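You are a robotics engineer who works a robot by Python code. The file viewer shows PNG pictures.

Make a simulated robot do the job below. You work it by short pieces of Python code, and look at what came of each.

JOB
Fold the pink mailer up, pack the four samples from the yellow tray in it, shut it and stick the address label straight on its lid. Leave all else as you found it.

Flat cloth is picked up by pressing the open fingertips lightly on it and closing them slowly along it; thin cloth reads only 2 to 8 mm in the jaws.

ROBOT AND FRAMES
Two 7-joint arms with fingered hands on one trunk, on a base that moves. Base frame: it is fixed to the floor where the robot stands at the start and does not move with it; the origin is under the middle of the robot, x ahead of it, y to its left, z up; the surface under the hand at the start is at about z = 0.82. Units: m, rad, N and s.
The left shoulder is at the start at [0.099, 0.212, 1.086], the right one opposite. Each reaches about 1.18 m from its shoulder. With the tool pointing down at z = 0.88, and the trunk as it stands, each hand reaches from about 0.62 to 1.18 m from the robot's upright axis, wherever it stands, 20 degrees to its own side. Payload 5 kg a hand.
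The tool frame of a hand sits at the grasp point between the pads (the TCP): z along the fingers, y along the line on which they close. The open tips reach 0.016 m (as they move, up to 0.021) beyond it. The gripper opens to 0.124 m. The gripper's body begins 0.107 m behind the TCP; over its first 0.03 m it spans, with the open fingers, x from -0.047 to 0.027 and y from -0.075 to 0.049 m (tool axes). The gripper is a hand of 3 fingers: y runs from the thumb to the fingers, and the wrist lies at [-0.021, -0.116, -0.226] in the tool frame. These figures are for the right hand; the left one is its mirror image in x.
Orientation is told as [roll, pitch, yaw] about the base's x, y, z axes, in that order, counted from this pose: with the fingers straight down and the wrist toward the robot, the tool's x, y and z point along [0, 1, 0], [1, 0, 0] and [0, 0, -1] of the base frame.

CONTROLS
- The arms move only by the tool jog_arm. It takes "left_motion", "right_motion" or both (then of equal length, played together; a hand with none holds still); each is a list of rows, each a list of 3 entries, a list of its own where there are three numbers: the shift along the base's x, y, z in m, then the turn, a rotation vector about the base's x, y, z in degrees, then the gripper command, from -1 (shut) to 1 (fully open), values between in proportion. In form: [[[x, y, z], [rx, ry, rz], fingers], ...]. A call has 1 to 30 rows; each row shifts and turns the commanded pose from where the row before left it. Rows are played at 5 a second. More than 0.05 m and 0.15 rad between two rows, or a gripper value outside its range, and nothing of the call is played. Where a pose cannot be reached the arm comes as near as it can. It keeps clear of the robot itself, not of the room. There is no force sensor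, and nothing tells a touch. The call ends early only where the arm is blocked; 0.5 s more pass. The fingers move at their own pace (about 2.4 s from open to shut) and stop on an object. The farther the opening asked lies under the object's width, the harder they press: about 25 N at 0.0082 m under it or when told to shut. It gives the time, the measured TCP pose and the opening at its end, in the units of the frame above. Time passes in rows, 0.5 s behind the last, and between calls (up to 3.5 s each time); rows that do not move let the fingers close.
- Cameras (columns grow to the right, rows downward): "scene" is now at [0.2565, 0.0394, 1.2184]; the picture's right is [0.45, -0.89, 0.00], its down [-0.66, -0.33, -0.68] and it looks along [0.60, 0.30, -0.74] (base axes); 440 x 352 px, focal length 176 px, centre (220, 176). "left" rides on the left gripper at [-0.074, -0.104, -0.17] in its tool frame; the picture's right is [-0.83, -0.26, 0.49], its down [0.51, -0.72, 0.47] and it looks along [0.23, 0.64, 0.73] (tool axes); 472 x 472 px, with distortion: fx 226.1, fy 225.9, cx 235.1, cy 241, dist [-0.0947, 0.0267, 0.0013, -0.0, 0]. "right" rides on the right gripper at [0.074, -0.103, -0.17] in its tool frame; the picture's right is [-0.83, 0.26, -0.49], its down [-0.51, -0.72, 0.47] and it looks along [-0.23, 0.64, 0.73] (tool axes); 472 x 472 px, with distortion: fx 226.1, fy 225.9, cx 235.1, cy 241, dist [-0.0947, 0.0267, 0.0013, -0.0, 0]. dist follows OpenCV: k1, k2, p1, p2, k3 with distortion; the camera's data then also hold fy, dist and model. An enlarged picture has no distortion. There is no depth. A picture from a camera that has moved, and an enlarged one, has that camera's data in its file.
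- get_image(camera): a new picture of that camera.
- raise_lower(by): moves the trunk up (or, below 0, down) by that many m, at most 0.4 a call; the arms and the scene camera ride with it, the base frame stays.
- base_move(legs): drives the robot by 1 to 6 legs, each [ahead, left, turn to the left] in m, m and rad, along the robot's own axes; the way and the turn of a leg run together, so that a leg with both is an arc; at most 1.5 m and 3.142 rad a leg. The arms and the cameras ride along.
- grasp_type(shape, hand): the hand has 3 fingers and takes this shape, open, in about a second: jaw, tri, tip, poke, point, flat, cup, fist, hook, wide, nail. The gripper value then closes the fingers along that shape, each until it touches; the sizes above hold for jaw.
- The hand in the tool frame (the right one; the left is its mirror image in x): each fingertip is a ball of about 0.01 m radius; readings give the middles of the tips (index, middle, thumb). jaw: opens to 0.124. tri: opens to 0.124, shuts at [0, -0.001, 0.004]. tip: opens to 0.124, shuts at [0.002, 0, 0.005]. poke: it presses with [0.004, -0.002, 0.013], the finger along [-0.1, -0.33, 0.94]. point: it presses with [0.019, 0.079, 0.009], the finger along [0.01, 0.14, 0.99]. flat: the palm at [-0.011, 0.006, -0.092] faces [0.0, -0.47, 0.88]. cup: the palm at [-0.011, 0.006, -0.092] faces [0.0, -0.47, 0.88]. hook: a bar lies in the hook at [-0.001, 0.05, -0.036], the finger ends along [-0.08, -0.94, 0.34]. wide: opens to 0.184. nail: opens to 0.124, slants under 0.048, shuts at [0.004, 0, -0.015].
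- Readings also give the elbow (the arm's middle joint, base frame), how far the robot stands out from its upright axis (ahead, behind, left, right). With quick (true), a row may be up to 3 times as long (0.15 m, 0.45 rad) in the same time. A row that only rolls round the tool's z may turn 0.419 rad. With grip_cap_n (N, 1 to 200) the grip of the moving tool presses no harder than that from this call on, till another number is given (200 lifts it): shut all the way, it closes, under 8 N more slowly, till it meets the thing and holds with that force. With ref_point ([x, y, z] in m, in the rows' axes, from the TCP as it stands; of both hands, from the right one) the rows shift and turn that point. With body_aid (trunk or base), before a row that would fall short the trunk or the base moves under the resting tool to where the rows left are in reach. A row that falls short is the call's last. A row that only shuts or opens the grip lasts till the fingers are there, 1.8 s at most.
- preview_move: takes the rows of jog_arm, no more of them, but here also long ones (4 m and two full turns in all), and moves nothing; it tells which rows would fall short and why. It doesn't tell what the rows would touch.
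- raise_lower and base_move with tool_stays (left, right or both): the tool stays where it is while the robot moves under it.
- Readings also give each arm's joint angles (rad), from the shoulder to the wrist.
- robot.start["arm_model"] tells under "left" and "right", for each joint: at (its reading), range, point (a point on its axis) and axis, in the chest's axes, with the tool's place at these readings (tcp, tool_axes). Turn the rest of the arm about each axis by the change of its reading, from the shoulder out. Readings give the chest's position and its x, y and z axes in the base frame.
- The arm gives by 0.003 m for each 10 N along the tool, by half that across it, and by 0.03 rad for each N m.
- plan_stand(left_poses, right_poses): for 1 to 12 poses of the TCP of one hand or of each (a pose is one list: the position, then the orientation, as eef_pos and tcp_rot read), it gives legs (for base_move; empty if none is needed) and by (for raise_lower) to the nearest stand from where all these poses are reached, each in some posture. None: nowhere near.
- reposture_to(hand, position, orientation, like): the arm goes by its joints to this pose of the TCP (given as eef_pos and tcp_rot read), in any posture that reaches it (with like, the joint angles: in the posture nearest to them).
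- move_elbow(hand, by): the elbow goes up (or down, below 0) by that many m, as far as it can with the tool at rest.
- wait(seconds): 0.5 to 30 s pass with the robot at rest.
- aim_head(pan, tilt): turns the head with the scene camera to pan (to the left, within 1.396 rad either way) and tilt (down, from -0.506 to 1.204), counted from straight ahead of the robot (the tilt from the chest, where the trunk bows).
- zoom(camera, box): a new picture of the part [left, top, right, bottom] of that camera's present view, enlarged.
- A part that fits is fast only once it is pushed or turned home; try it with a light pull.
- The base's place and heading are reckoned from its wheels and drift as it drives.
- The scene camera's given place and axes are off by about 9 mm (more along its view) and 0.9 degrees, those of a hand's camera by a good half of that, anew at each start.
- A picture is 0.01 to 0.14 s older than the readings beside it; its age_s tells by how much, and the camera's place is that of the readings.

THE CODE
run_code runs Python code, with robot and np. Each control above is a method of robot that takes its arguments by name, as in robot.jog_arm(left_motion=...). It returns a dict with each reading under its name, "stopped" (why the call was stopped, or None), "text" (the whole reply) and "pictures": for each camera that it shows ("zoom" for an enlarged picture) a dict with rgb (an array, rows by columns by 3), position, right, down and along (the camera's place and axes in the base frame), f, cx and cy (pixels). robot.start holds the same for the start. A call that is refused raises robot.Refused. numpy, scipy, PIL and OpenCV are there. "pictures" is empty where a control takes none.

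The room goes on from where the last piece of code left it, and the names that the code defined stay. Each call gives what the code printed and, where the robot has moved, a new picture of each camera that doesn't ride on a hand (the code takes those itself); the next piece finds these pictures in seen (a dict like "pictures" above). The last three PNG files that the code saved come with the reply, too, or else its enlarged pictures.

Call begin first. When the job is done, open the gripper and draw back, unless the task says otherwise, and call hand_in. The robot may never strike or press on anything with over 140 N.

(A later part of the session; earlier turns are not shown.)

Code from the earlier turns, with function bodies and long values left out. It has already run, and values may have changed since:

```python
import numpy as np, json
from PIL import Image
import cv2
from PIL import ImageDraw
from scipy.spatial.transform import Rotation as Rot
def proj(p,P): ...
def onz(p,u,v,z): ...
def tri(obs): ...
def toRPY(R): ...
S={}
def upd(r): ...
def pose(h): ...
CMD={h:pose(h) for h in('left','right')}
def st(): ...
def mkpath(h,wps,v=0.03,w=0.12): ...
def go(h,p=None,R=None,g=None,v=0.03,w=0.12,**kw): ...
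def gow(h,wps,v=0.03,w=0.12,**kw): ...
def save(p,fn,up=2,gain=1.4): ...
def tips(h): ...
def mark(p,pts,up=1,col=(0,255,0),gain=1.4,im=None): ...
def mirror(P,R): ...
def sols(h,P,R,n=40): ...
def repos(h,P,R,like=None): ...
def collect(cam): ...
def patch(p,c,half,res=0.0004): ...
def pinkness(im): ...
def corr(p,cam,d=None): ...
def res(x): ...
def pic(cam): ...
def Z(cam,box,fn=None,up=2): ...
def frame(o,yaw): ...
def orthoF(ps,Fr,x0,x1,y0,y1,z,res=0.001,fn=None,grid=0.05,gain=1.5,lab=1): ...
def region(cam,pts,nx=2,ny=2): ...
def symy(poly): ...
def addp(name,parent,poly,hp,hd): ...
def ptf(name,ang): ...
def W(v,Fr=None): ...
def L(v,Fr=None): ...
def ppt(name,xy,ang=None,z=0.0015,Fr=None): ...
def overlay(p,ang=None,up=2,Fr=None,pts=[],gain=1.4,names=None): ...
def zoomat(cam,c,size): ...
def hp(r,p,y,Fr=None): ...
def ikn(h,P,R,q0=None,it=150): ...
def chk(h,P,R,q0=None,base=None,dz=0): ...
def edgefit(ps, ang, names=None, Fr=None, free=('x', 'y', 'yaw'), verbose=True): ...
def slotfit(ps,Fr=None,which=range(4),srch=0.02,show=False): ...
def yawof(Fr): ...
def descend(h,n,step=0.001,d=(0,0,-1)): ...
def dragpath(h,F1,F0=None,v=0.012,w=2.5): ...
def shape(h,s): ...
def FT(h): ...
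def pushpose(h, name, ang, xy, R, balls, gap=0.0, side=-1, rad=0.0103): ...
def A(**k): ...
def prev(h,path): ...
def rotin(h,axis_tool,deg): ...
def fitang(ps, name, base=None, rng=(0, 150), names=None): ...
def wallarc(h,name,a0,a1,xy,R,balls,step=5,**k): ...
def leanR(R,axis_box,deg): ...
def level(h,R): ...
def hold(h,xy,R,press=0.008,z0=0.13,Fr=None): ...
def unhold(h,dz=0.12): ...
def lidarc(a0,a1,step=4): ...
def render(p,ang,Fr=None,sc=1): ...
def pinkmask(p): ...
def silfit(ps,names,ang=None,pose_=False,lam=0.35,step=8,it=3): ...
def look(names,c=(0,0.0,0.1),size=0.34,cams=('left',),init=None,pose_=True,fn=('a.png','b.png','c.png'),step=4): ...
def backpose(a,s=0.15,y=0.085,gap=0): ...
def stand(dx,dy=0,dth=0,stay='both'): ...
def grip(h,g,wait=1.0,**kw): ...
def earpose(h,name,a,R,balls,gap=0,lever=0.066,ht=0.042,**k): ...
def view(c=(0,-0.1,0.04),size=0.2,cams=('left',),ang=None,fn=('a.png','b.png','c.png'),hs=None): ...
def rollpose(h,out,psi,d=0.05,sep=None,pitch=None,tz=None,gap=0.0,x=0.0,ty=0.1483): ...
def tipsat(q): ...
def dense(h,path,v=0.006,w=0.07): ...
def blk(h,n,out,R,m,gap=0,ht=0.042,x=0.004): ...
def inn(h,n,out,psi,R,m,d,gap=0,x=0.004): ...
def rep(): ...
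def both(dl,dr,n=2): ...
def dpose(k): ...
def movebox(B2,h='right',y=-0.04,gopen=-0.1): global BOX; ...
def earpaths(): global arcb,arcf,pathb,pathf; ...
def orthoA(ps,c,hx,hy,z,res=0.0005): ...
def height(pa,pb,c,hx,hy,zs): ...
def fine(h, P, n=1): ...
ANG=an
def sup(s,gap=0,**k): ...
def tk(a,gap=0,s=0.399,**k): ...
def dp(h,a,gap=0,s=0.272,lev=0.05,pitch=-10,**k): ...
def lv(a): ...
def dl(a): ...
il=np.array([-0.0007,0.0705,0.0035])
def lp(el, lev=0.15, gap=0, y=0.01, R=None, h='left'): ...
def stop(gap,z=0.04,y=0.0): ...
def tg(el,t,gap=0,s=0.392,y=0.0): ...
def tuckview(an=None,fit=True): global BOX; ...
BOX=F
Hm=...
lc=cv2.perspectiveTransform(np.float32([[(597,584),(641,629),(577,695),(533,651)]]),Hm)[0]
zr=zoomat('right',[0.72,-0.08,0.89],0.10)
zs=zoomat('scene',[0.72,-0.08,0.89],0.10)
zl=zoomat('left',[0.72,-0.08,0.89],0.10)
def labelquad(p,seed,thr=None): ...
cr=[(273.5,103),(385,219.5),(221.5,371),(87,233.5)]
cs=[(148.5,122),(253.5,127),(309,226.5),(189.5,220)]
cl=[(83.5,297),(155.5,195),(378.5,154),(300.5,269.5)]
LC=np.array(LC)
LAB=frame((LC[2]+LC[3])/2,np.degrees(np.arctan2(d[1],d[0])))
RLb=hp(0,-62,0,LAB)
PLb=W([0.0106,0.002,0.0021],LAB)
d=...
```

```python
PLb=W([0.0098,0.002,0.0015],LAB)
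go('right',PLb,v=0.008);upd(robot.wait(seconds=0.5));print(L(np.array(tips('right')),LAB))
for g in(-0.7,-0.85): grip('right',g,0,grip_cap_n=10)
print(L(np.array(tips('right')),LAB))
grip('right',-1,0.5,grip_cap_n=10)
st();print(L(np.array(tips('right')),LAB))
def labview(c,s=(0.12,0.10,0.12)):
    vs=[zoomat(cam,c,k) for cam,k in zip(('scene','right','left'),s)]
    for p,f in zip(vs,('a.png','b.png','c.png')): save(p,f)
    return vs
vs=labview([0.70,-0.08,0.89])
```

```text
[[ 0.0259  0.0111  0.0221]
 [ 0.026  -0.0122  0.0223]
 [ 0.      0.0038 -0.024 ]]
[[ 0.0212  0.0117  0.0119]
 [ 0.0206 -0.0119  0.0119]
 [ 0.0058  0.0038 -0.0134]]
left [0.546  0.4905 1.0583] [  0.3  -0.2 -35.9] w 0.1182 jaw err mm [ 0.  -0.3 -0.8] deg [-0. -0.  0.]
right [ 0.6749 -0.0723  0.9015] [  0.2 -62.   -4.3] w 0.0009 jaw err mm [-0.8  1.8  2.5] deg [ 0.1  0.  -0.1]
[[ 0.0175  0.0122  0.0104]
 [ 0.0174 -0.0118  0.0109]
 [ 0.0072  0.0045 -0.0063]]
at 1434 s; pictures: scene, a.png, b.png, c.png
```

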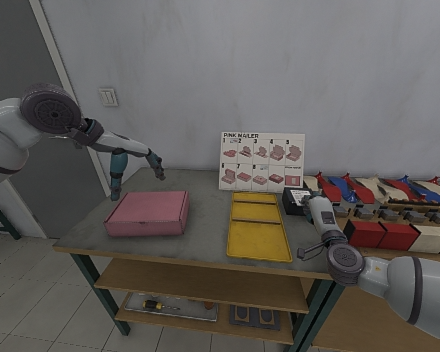

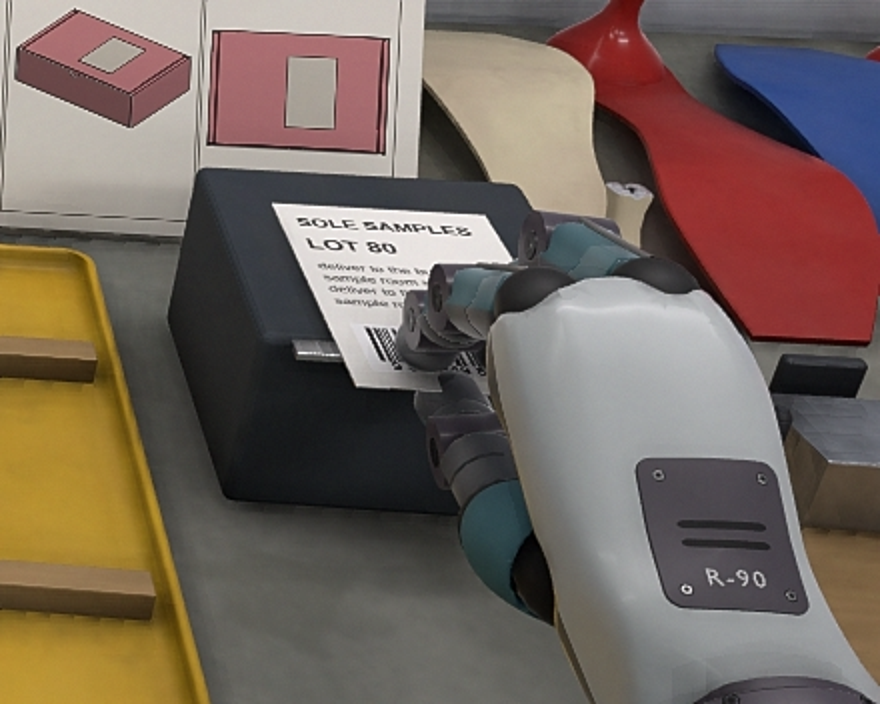

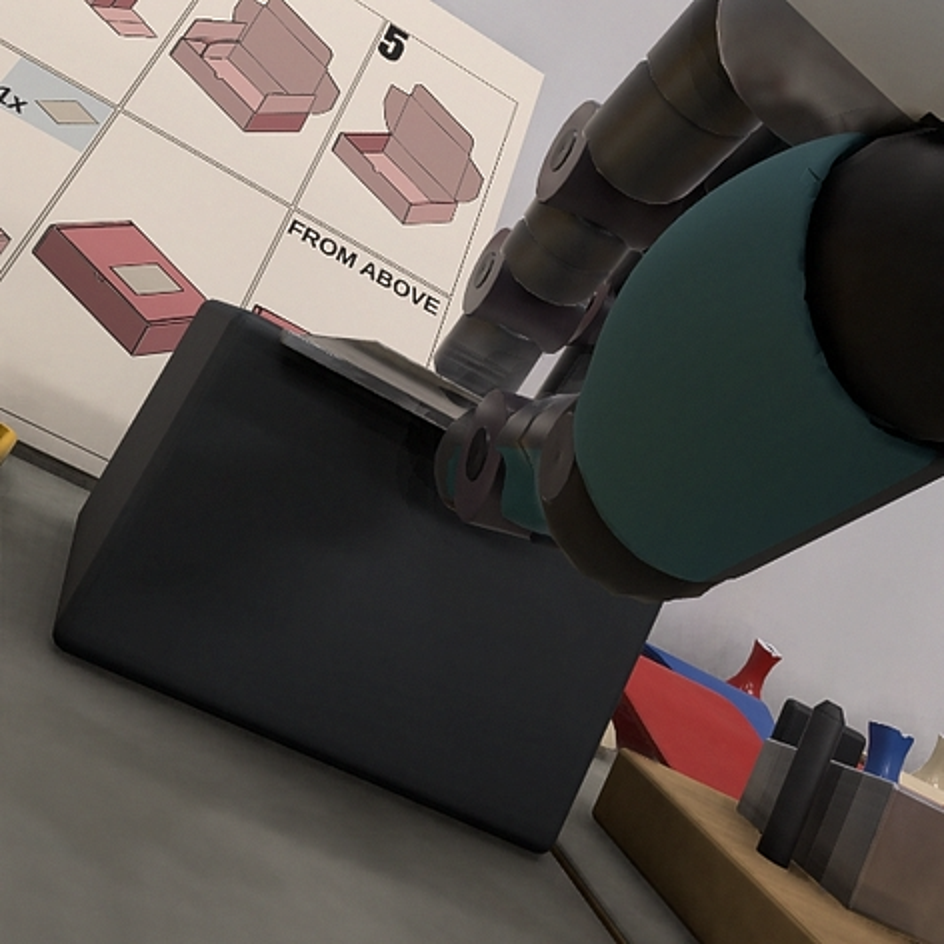

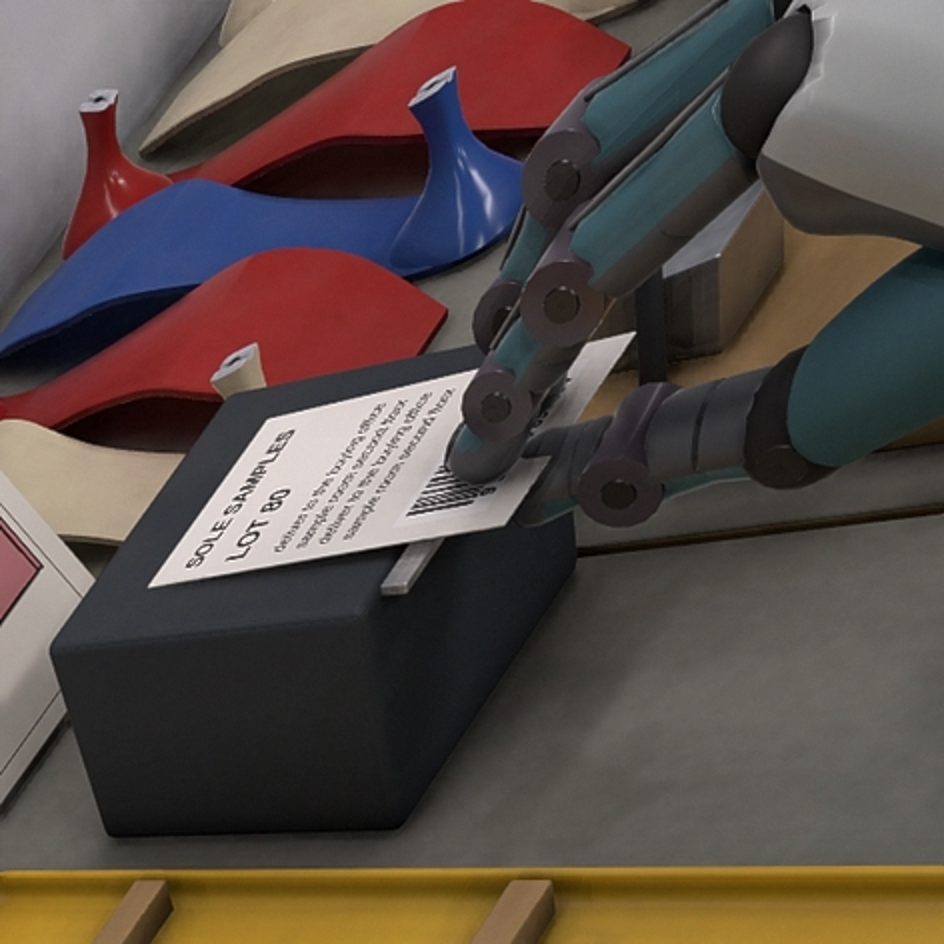

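```python
go('right',CMD['right'][0]+LAB[1]@np.array([-0.012,0,0.016]),v=0.003)
st();print(L(np.array(tips('right')),LAB))
vs=labview([0.70,-0.08,0.90])
```

```text
left [0.546  0.4905 1.0583] [  0.3  -0.2 -35.9] w 0.1182 jaw err mm [ 0.  -0.3 -0.8] deg [-0. -0.  0.]
right [ 0.6638 -0.0722  0.9169] [  0.3 -61.9  -4.4] w 0.0021 jaw err mm [0.1 1.  1.9] deg [ 0.2  0.1 -0.1]
[[ 0.0059  0.0118  0.0245]
 [ 0.0051 -0.0128  0.025 ]
 [-0.0045  0.0026  0.0096]]
at 1439 s; pictures: scene, a.png, b.png, c.png
```

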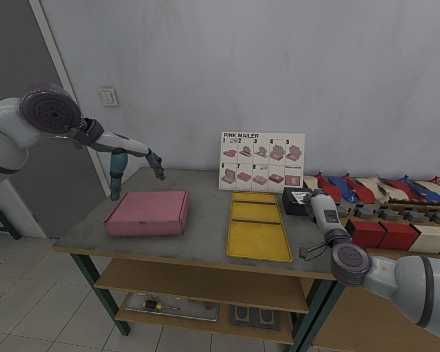

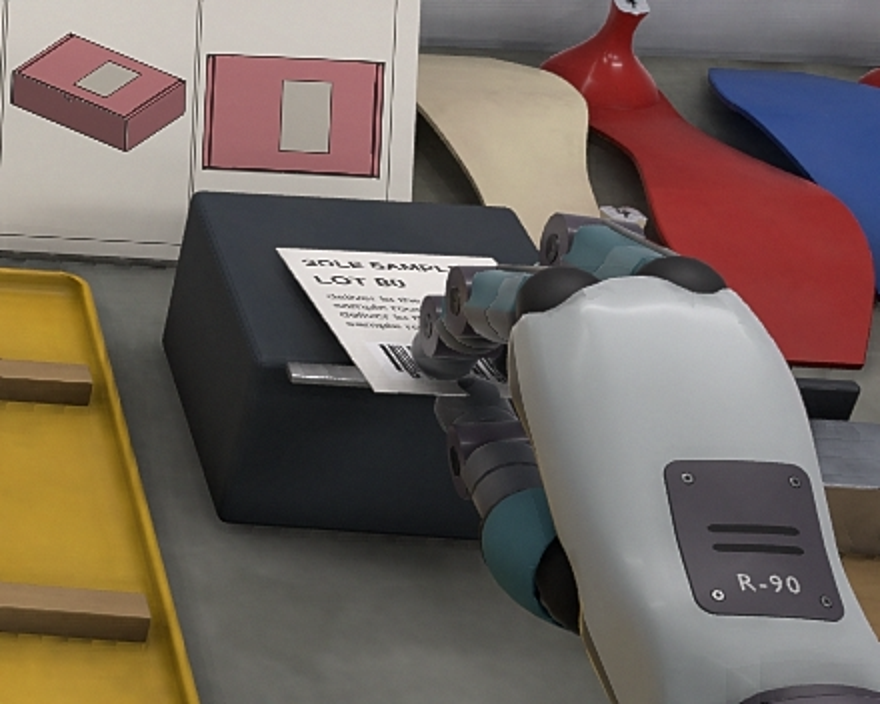

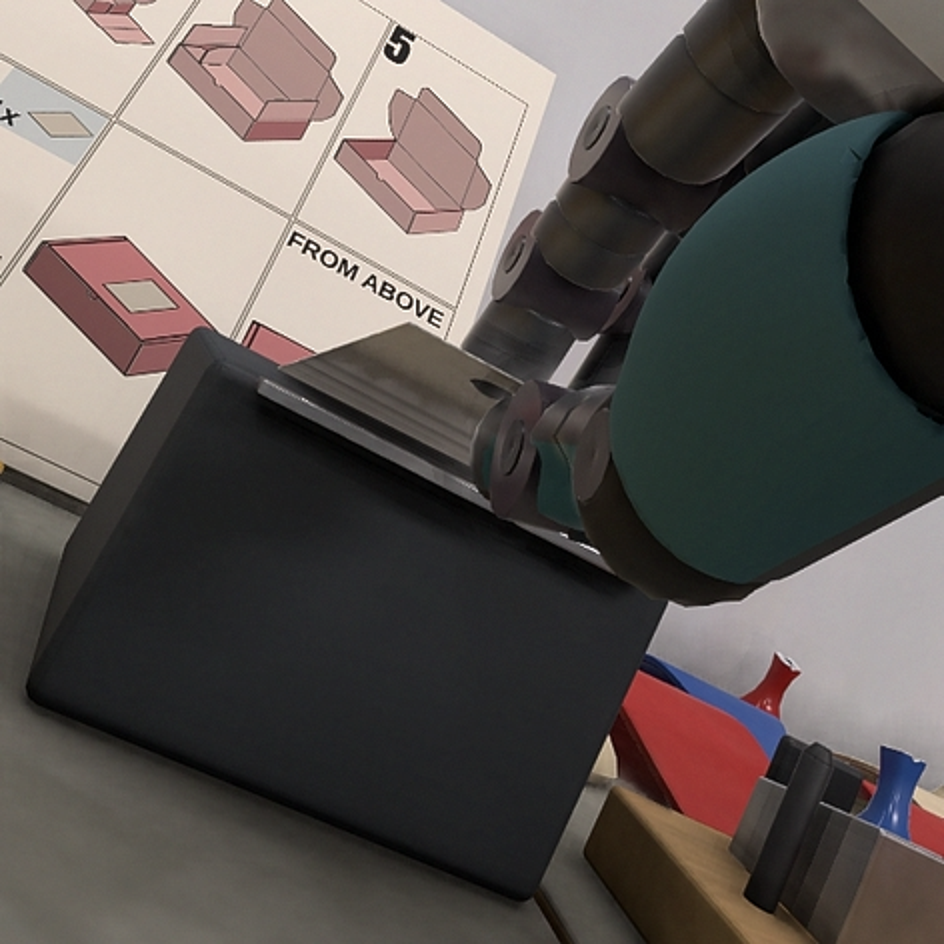

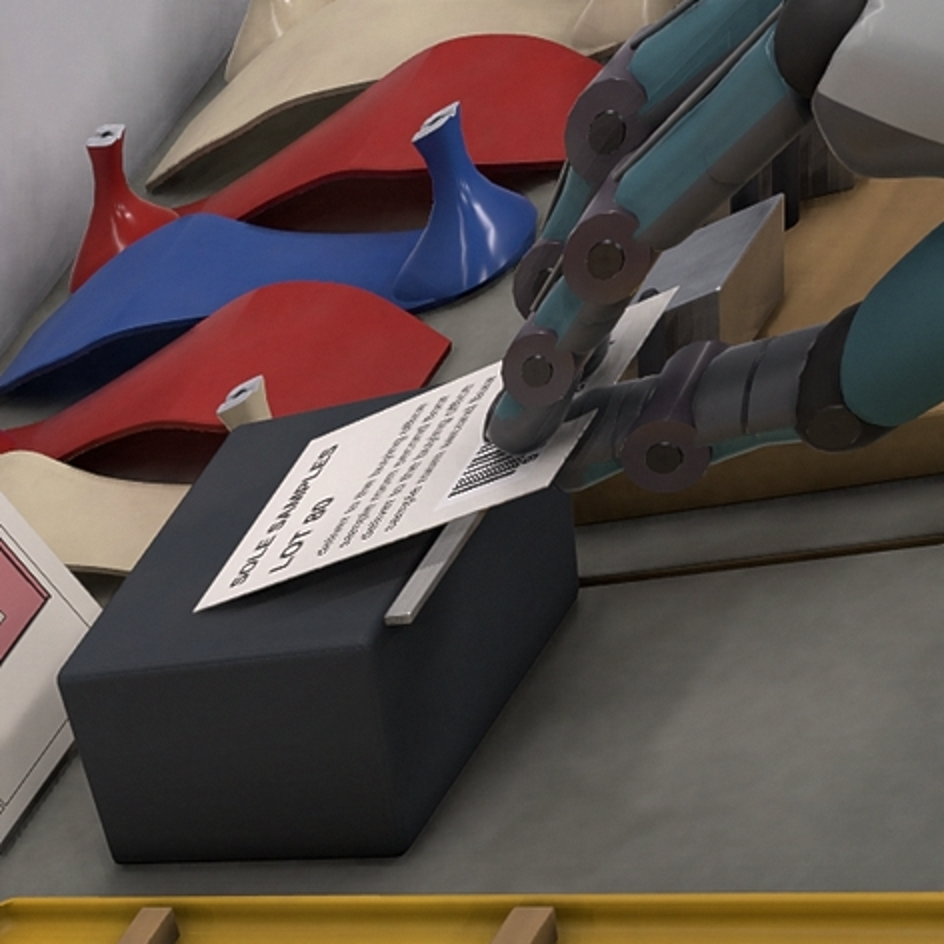

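```python
go('right',CMD['right'][0]+LAB[1]@np.array([-0.004,0,0.025]),v=0.004)
print(L(np.array(tips('right')),LAB))
go('right',CMD['right'][0]+LAB[1]@np.array([-0.015,0,0.05]),v=0.007)
st();print(L(np.array(tips('right')),LAB),FT('right'))
vs=labview([0.69,-0.08,0.96])
```

```text
[[ 0.0011  0.0115  0.0479]
 [ 0.0003 -0.0131  0.0484]
 [-0.0094  0.0015  0.0341]]
left [0.5459 0.4905 1.0584] [  0.3  -0.2 -35.9] w 0.1182 jaw err mm [-0.1 -0.3 -0.7] deg [-0. -0.  0.]
right [ 0.6442 -0.0719  0.9924] [  0.3 -61.7  -4.3] w 0.0023 jaw err mm [-0.6  0.   2.4] deg [ 0.2  0.3 -0. ]
[[-0.0148  0.0098  0.0997]
 [-0.0144 -0.0138  0.1005]
 [-0.0242  0.0008  0.0862]] [[ 0.0078  0.0075  0.0039]
 [-0.0158  0.0084  0.0038]
 [-0.0012 -0.0088  0.002 ]]
at 1446 s; pictures: scene, a.png, b.png, c.png
```

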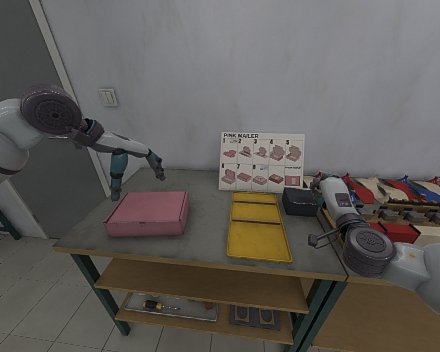

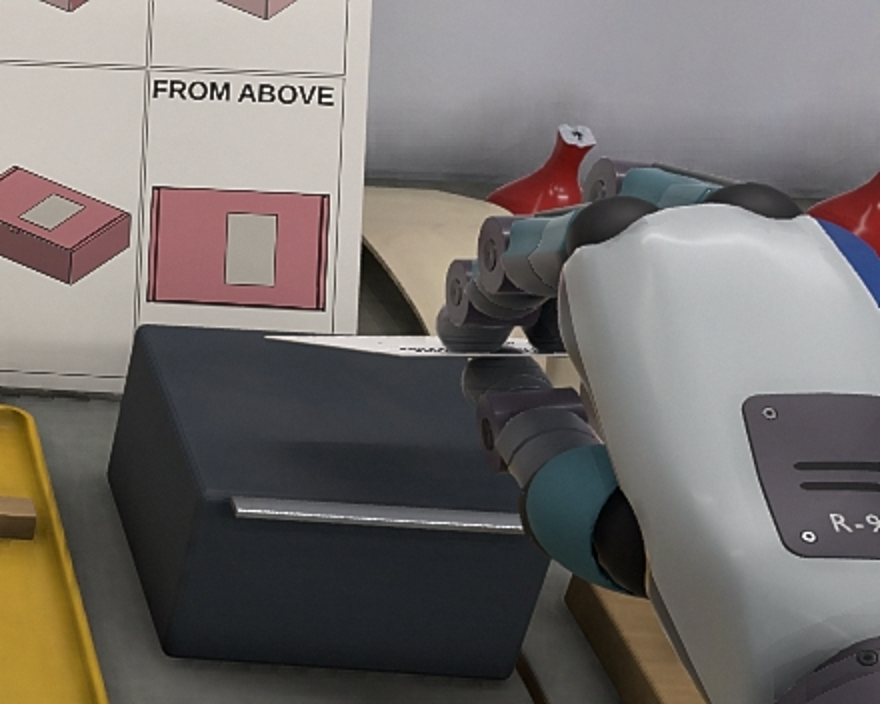

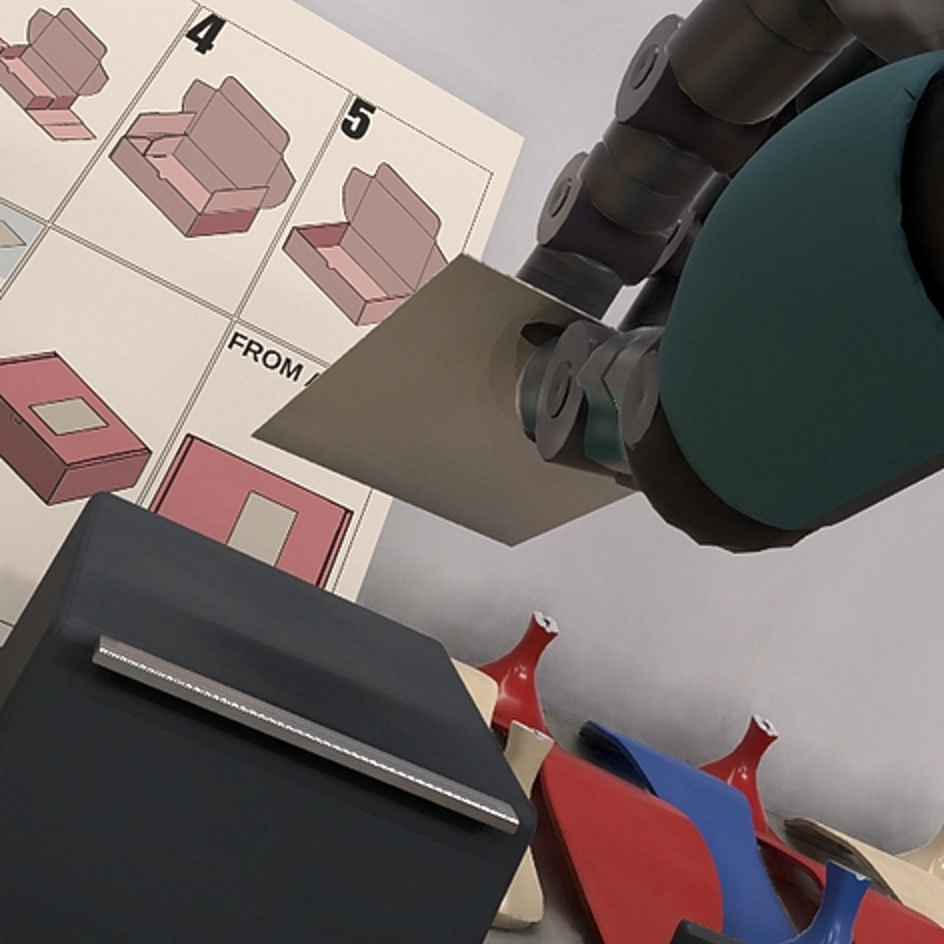

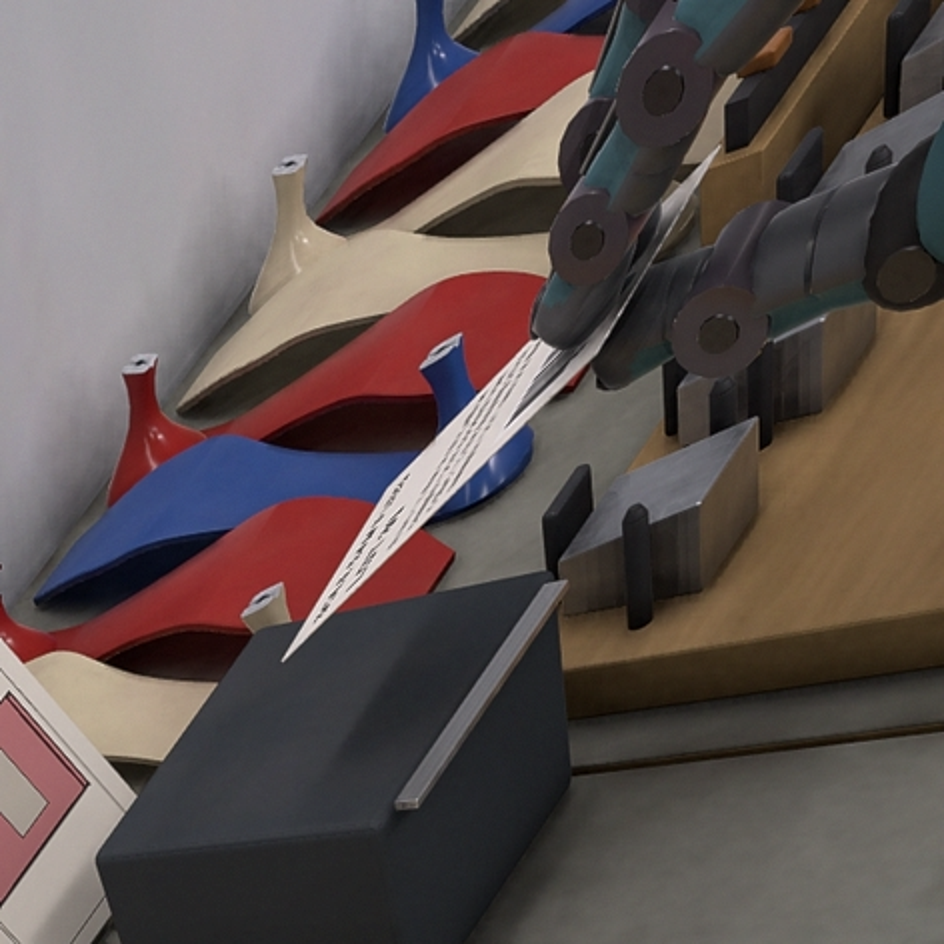

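```python
from scipy.optimize import least_squares
LM=np.array([[0.1133,0.0375,0],[0.1133,-0.0375,0],[0,-0.0375,0],[0,0.0375,0]])  # FL FR NR NL
def labfit(obs,P0,R0):
    def f(x):
        R=Rot.from_rotvec(x[3:]).as_matrix()@R0;X=LM@R.T+P0+x[:3]
        return np.concatenate([(proj(p,X[i])-np.array(uv))*((X[i]-p['position'])@p['along'])/p['f']*w*1000 for p,i,uv,w in obs])
    r=least_squares(f,np.zeros(6));print('res mm',np.round(r.fun,1))
    return P0+r.x[:3],Rot.from_rotvec(r.x[3:]).as_matrix()@R0
Pt,Rt=pose('right')
R0=LAB[1]@Rot.from_euler('y',33,degrees=True).as_matrix()
h=lambda u,v:(u/2,v/2)
Pl,Rl=labfit([(vs[1],3,h(465,254),1),(vs[1],0,h(251,436),1),(vs[1],1,h(512,547),1),(vs[2],0,h(281,663),0.5),(vs[2],2,h(720,146),0.5),(vs[0],0,h(262,336),0.3)],Pt,R0)
print(Pl,Rot.from_matrix(Rl).as_euler('xyz',degrees=True))
LT=(Rt.T@(Pl-Pt),Rt.T@Rl);print(LT)
print(BOX)
```

```text
res mm [ 0.3 -0.5  0.9  0.  -0.2 -0.6  1.1  0.9 -0.2  1.4  0.3  0.4]
[ 0.6383 -0.0765  0.9963] [-2.6483 31.0688 -2.2933]
(array([-0.005 ,  0.0008, -0.0068]), array([[ 0.025 ,  0.9976,  0.064 ],
       [-0.0487, -0.0627,  0.9968],
       [ 0.9985, -0.028 ,  0.047 ]]))
(array([0.6559, 0.5387, 0.8205]), array([[ 0.9971, -0.0767,  0.    ],
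       [ 0.0767,  0.9971,  0.    ],
       [ 0.    ,  0.    ,  1.    ]]))
at 1446 s; pictures: none, as the robot has not moved
```

```python
go('right',CMD['right'][0]+np.array([-0.03,0,0.03]),v=0.01)
for dy in(0.33,0.39,0.45):
    sh=np.array([0,-dy,0])
    R=hp(0,-58,0);P=W([-0.048,-0.02,0.098])+sh
    a=prev('right',mkpath('right',[(P+[0,0,0.08],R),(P,R),(P+[-0.08,0,0.0],R)]))
    Rl_=hp(0,3,-80);Pl_=W([0.04,-0.02,0.088])-Rl_@il+sh
    b=prev('left',mkpath('left',[(Pl_+[0,0,0.08],Rl_),(Pl_,Rl_),(Pl_+[-0.08,0,0],Rl_)]))
    print(dy,a,'|',b)
```

```text
0.33 every row is in reach | every row is in reach
0.39 every row is in reach | every row is in reach
0.45 every row is in reach | every row is in reach
at 1450 s; pictures: scene
```

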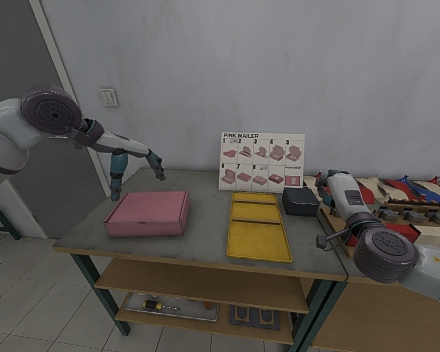

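```python
stand(0.0,0.37,0,stay=None)
go('right',W([-0.12,-0.16,0.21]),hp(0,-58,0),v=0.012,w=0.05)
go('left',W([-0.04,0.26,0.22]),hp(0,0,-65),v=0.03)
shape('left','tip')
st();print(FT('right'))
ANG.update(lid=93.5,tuck=86)
an,F=look([],c=(-0.0,0,0.05),size=0.22,cams=('left','right'));print(F[0],yawof(F))
```

```text
[-0.1354, 0.6001, 0.003] None
left [0.596  0.7936 1.0409] [  0.2   0.1 -60.4] w 0.1113 tip err mm [-0.  -1.3  0.4] deg [ 0.1 -0.1  0.2]
right [0.548  0.3678 1.0284] [ -0.2 -58.2   4.4] w 0.002 jaw err mm [-0.5 -2.2 -2.1] deg [-0.1 -0.2 -0.2]
[[ 0.0093  0.0064  0.0039]
 [-0.0144  0.0089  0.004 ]
 [-0.0009 -0.0085  0.0036]]
{} (array([0.6569, 0.5383, 0.8205]), np.float64(4.4))
[0.6569 0.5383 0.8205] 4.3999999999999995
at 1461 s; pictures: scene, a.png, b.png, c.png
```

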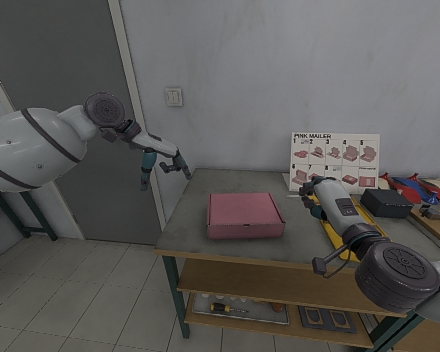

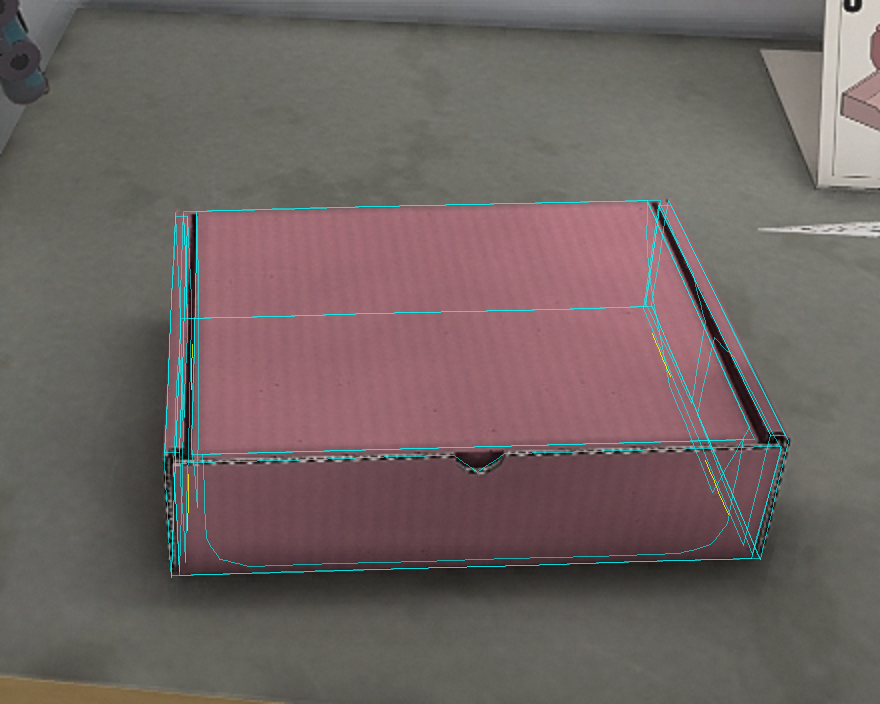

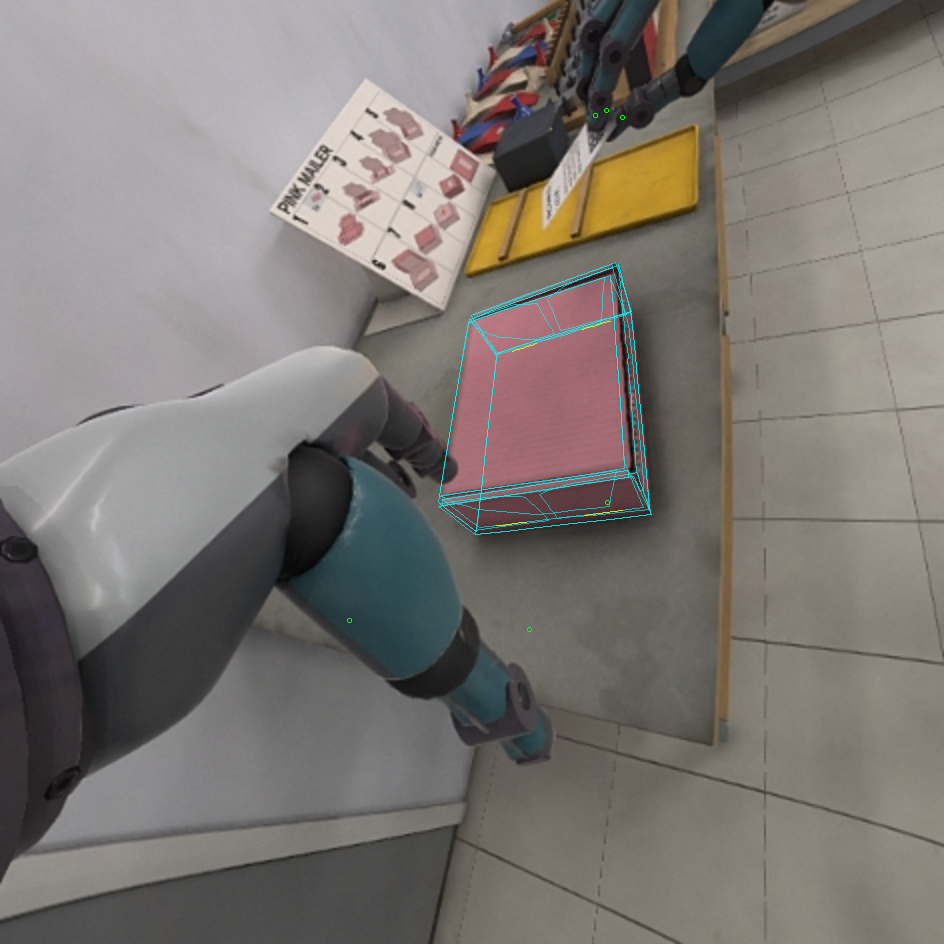

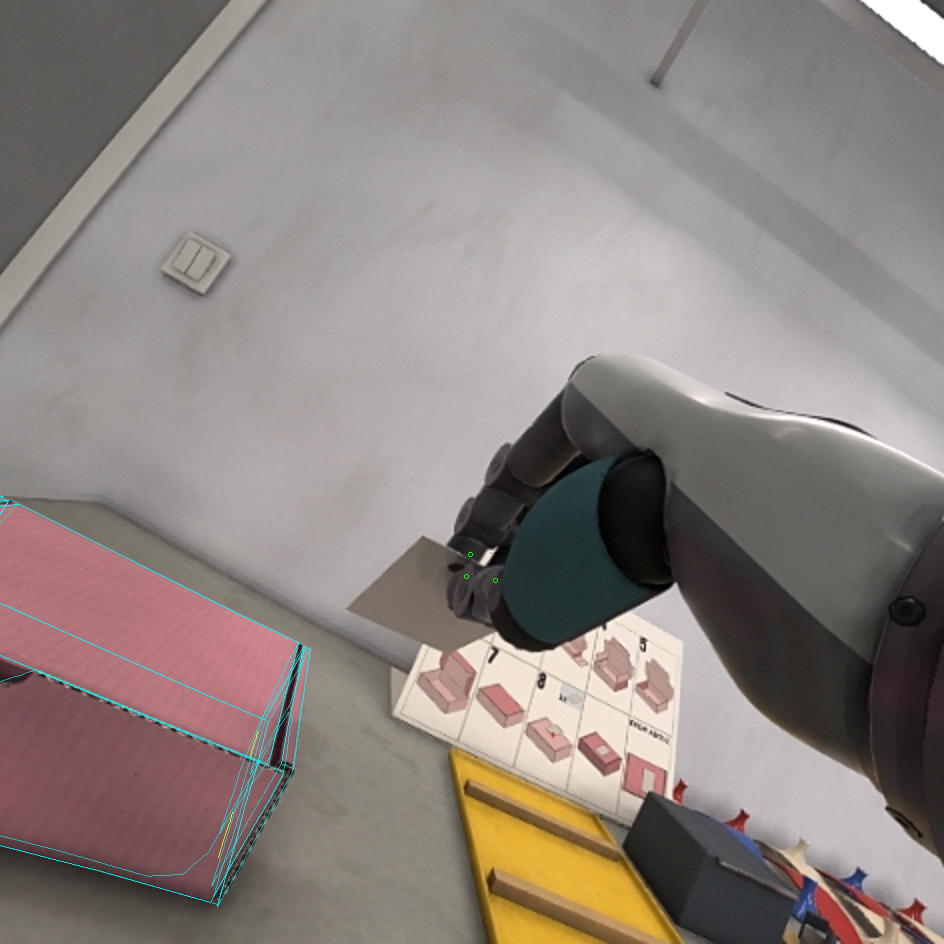

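```python
BOX=F
upd(robot.wait(seconds=0.5))
def handfor(pitch,far,roll=0,yaw=0):
    Rl=BOX[1]@Rot.from_euler('xyz',[roll,pitch,yaw],degrees=True).as_matrix()
    Pl=W(far)-Rl@np.array([0.1133,0,0]);Rt=Rl@LT[1].T
    return Pl-Rt@LT[0],Rt
def labnow():
    Pt,Rt=pose('right');return Pt+Rt@LT[0],Rt@LT[1]
P,R=handfor(32,[0.0577,-0.02,0.091]);print(L(P),np.degrees(toRPY(BOX[1].T@R)))
gow('right',[(P+[0,0,0.03],R),(P,R)],v=0.012,w=0.05)
go('left',W([0.0,0.20,0.17]),hp(0,0,-75),v=0.02);upd(robot.wait(seconds=0.5))
def labview(c,s=(0.11,0.09,0.09),pl=None):
    vs=[zoomat(cam,c,k) for cam,k in zip(('scene','right','left'),s)]
    Pl,Rl=pl or labnow()
    for p,f in zip(vs,('a.png','b.png','c.png')):
        im=save(p,f);d=ImageDraw.Draw(im);uv=[proj(p,X)*2 for X in LM@Rl.T+Pl];print(np.round(uv).tolist())
        for u,v in uv: d.ellipse([u-4,v-4,u+4,v+4],outline=(0,255,0))
        im.save(f)
    return vs
vs=labview(W([0.0,-0.02,0.11]));st()
```

```text
[-0.0326 -0.0151  0.1472] [116.0468   9.8191  55.8081]
NOTE: stopped in row 25 (right hand): the arm was blocked; the commanded pose is now the measured one ['stopped in row 25 (right hand): the arm was blocked; the commanded pose is now the measured one']
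[[351.0, 187.0], [574.0, 181.0], [659.0, 205.0], [393.0, 212.0]]
[[353.0, 145.0], [499.0, 185.0], [8.0, 708.0], [18.0, 521.0]]
[[139.0, 603.0], [153.0, 347.0], [451.0, -127.0], [474.0, 136.0]]
left [0.6422 0.7352 0.9885] [  0.2   0.1 -70.4] w 0.1113 tip err mm [ 0.6 -2.5 -2. ] deg [ 0.1 -0.1  0.2]
right [0.6238 0.5115 1.0103] [112.2   8.8  58. ] w 0.0013 jaw err mm [ 1.1  0.1 -0.3] deg [ 0.1  0.1 -0.1]
at 1480 s; pictures: scene, a.png, b.png, c.png
```

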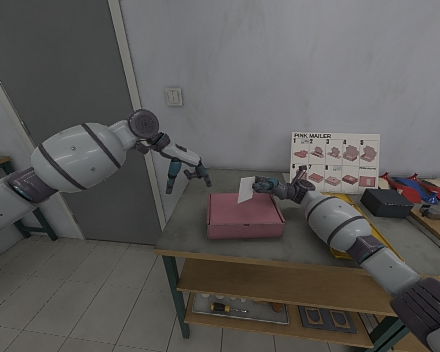

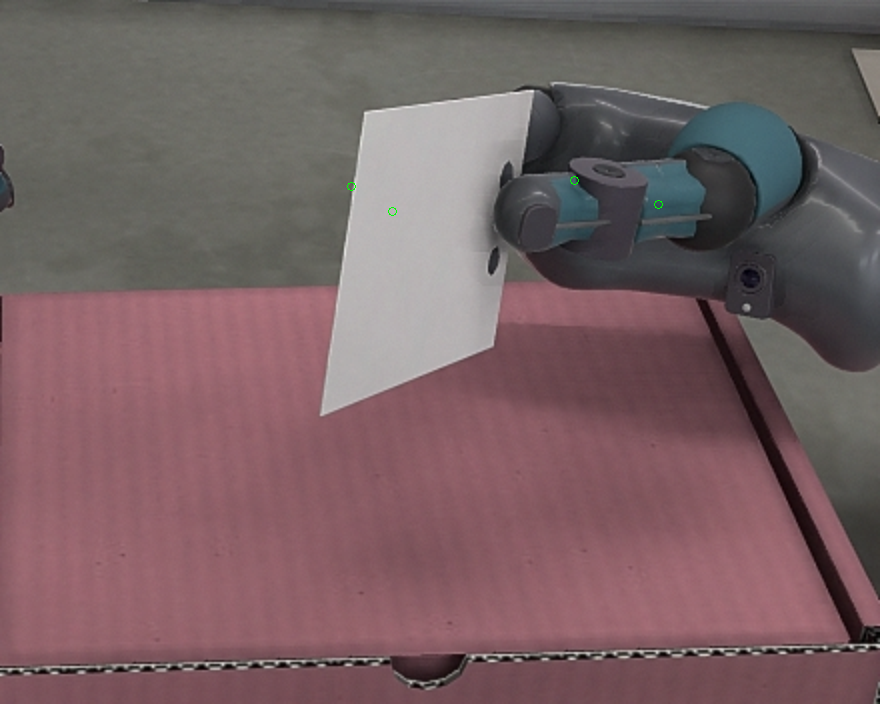

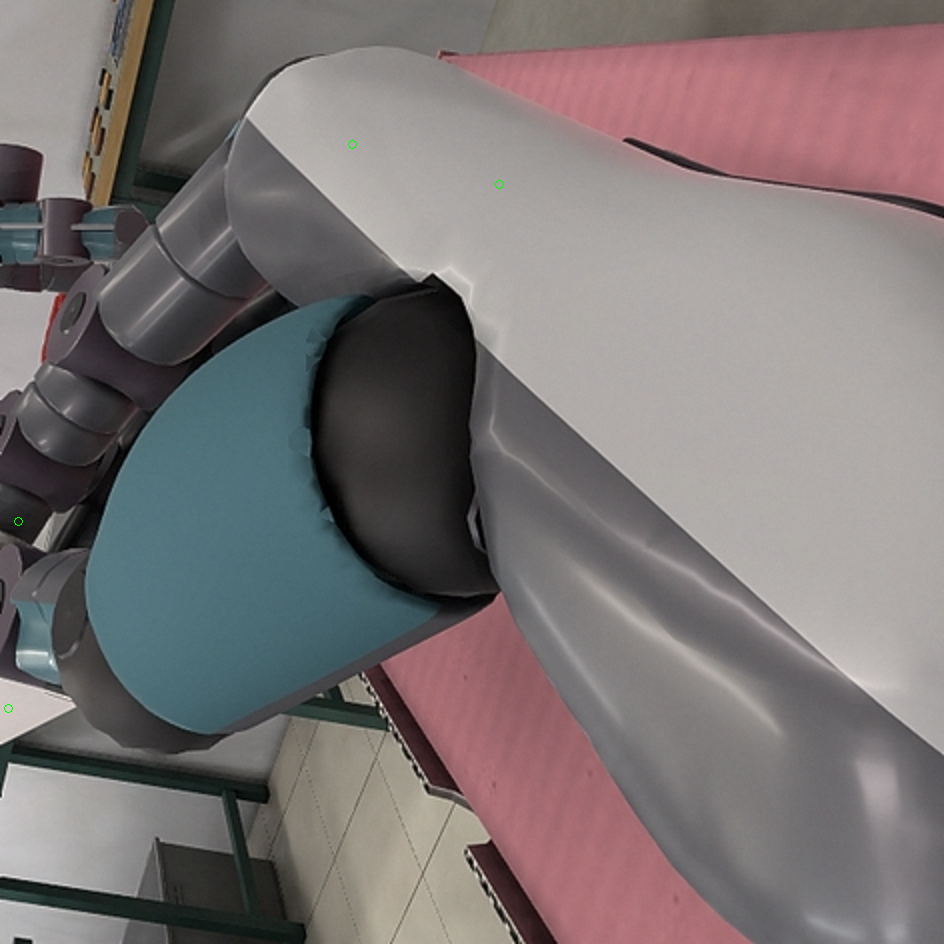

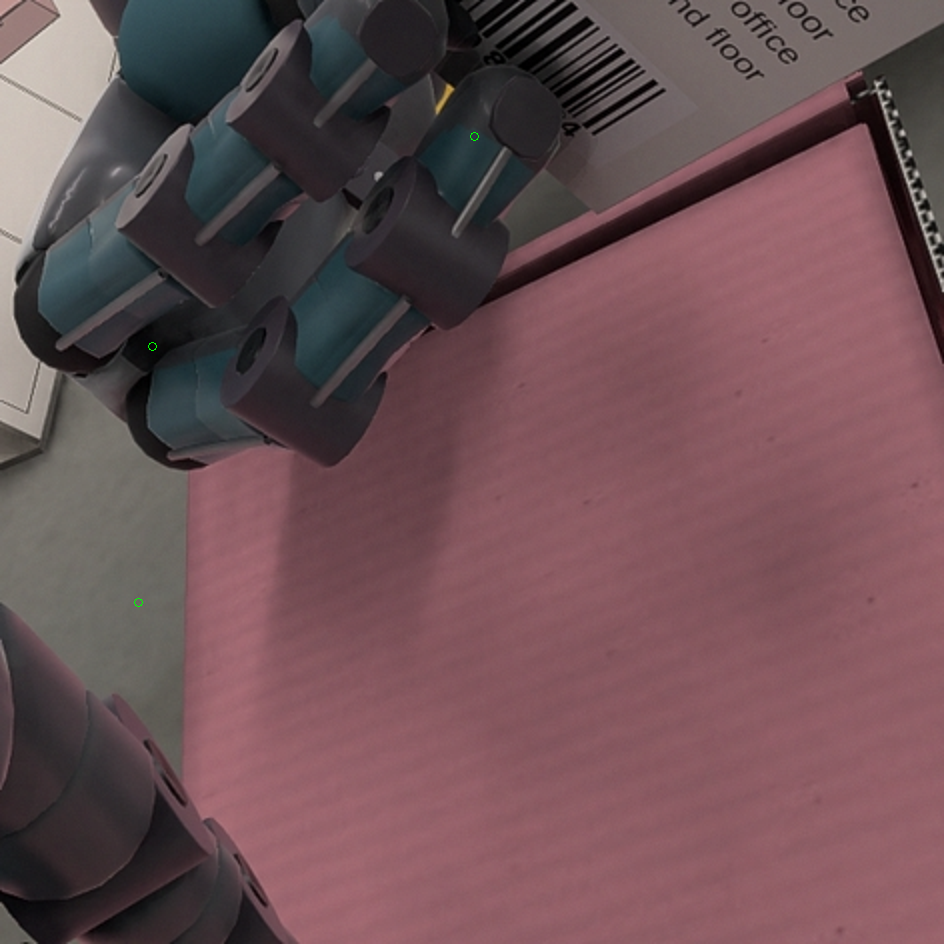

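```python
print(LT)
Pt,Rt=pose('right');print('wrist',Pt+Rt@np.array([-0.021,-0.116,-0.226]),'cam',Pt+Rt@np.array([0.074,-0.103,-0.17]))
print({k:v for k,v in S.items() if 'right' in k or 'chest' in k})
save(pic('scene'),'a.png');save(Z('scene',[270,150,440,286]),'b.png');save(pic('left'),'c.png')
```

```text
(array([-0.005 ,  0.0008, -0.0068]), array([[ 0.025 ,  0.9976,  0.064 ],
       [-0.0487, -0.0627,  0.9968],
       [ 0.9985, -0.028 ,  0.047 ]]))
wrist [0.3698 0.4918 1.0029] cam [0.4263 0.5868 0.9925]
{'right_eef_pos': [0.6238, 0.5115, 1.0103], 'right_tcp_rot': [1.959, 0.154, 1.012], 'right_width': 0.0013, 'right_shape': 'jaw', 'right_fingertips': [[0.0093, 0.0064, 0.0039], [-0.0149, 0.0094, 0.0044], [-0.0009, -0.0085, 0.0036]], 'right_joint angles': [1.45, 0.525, -0.764, 1.14, 2.648, -1.504, 0.433], 'right_elbow': [0.3025, 0.168, 0.9107], 'chest position': [-0.0671, 0.5963, 1.1729], 'chest axes': [[0.8451, 0.0057, -0.5346], [-0.0068, 1.0, 0.0], [0.5346, 0.0036, 0.8451]], 'right hand out of reach, approached as far as the arm can': 'row 9 (row 9: joint 7 at its end (1 is at the shoulder); short by 0.006 m and 0.087 rad)', "right joints allow a turn about the tool's z of": [1.222, -1.745], 'stopped in row 25 (right hand)': 'the arm was blocked; the commanded pose is now the measured one'}
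at 1483 s; pictures: a.png, b.png, c.png
```

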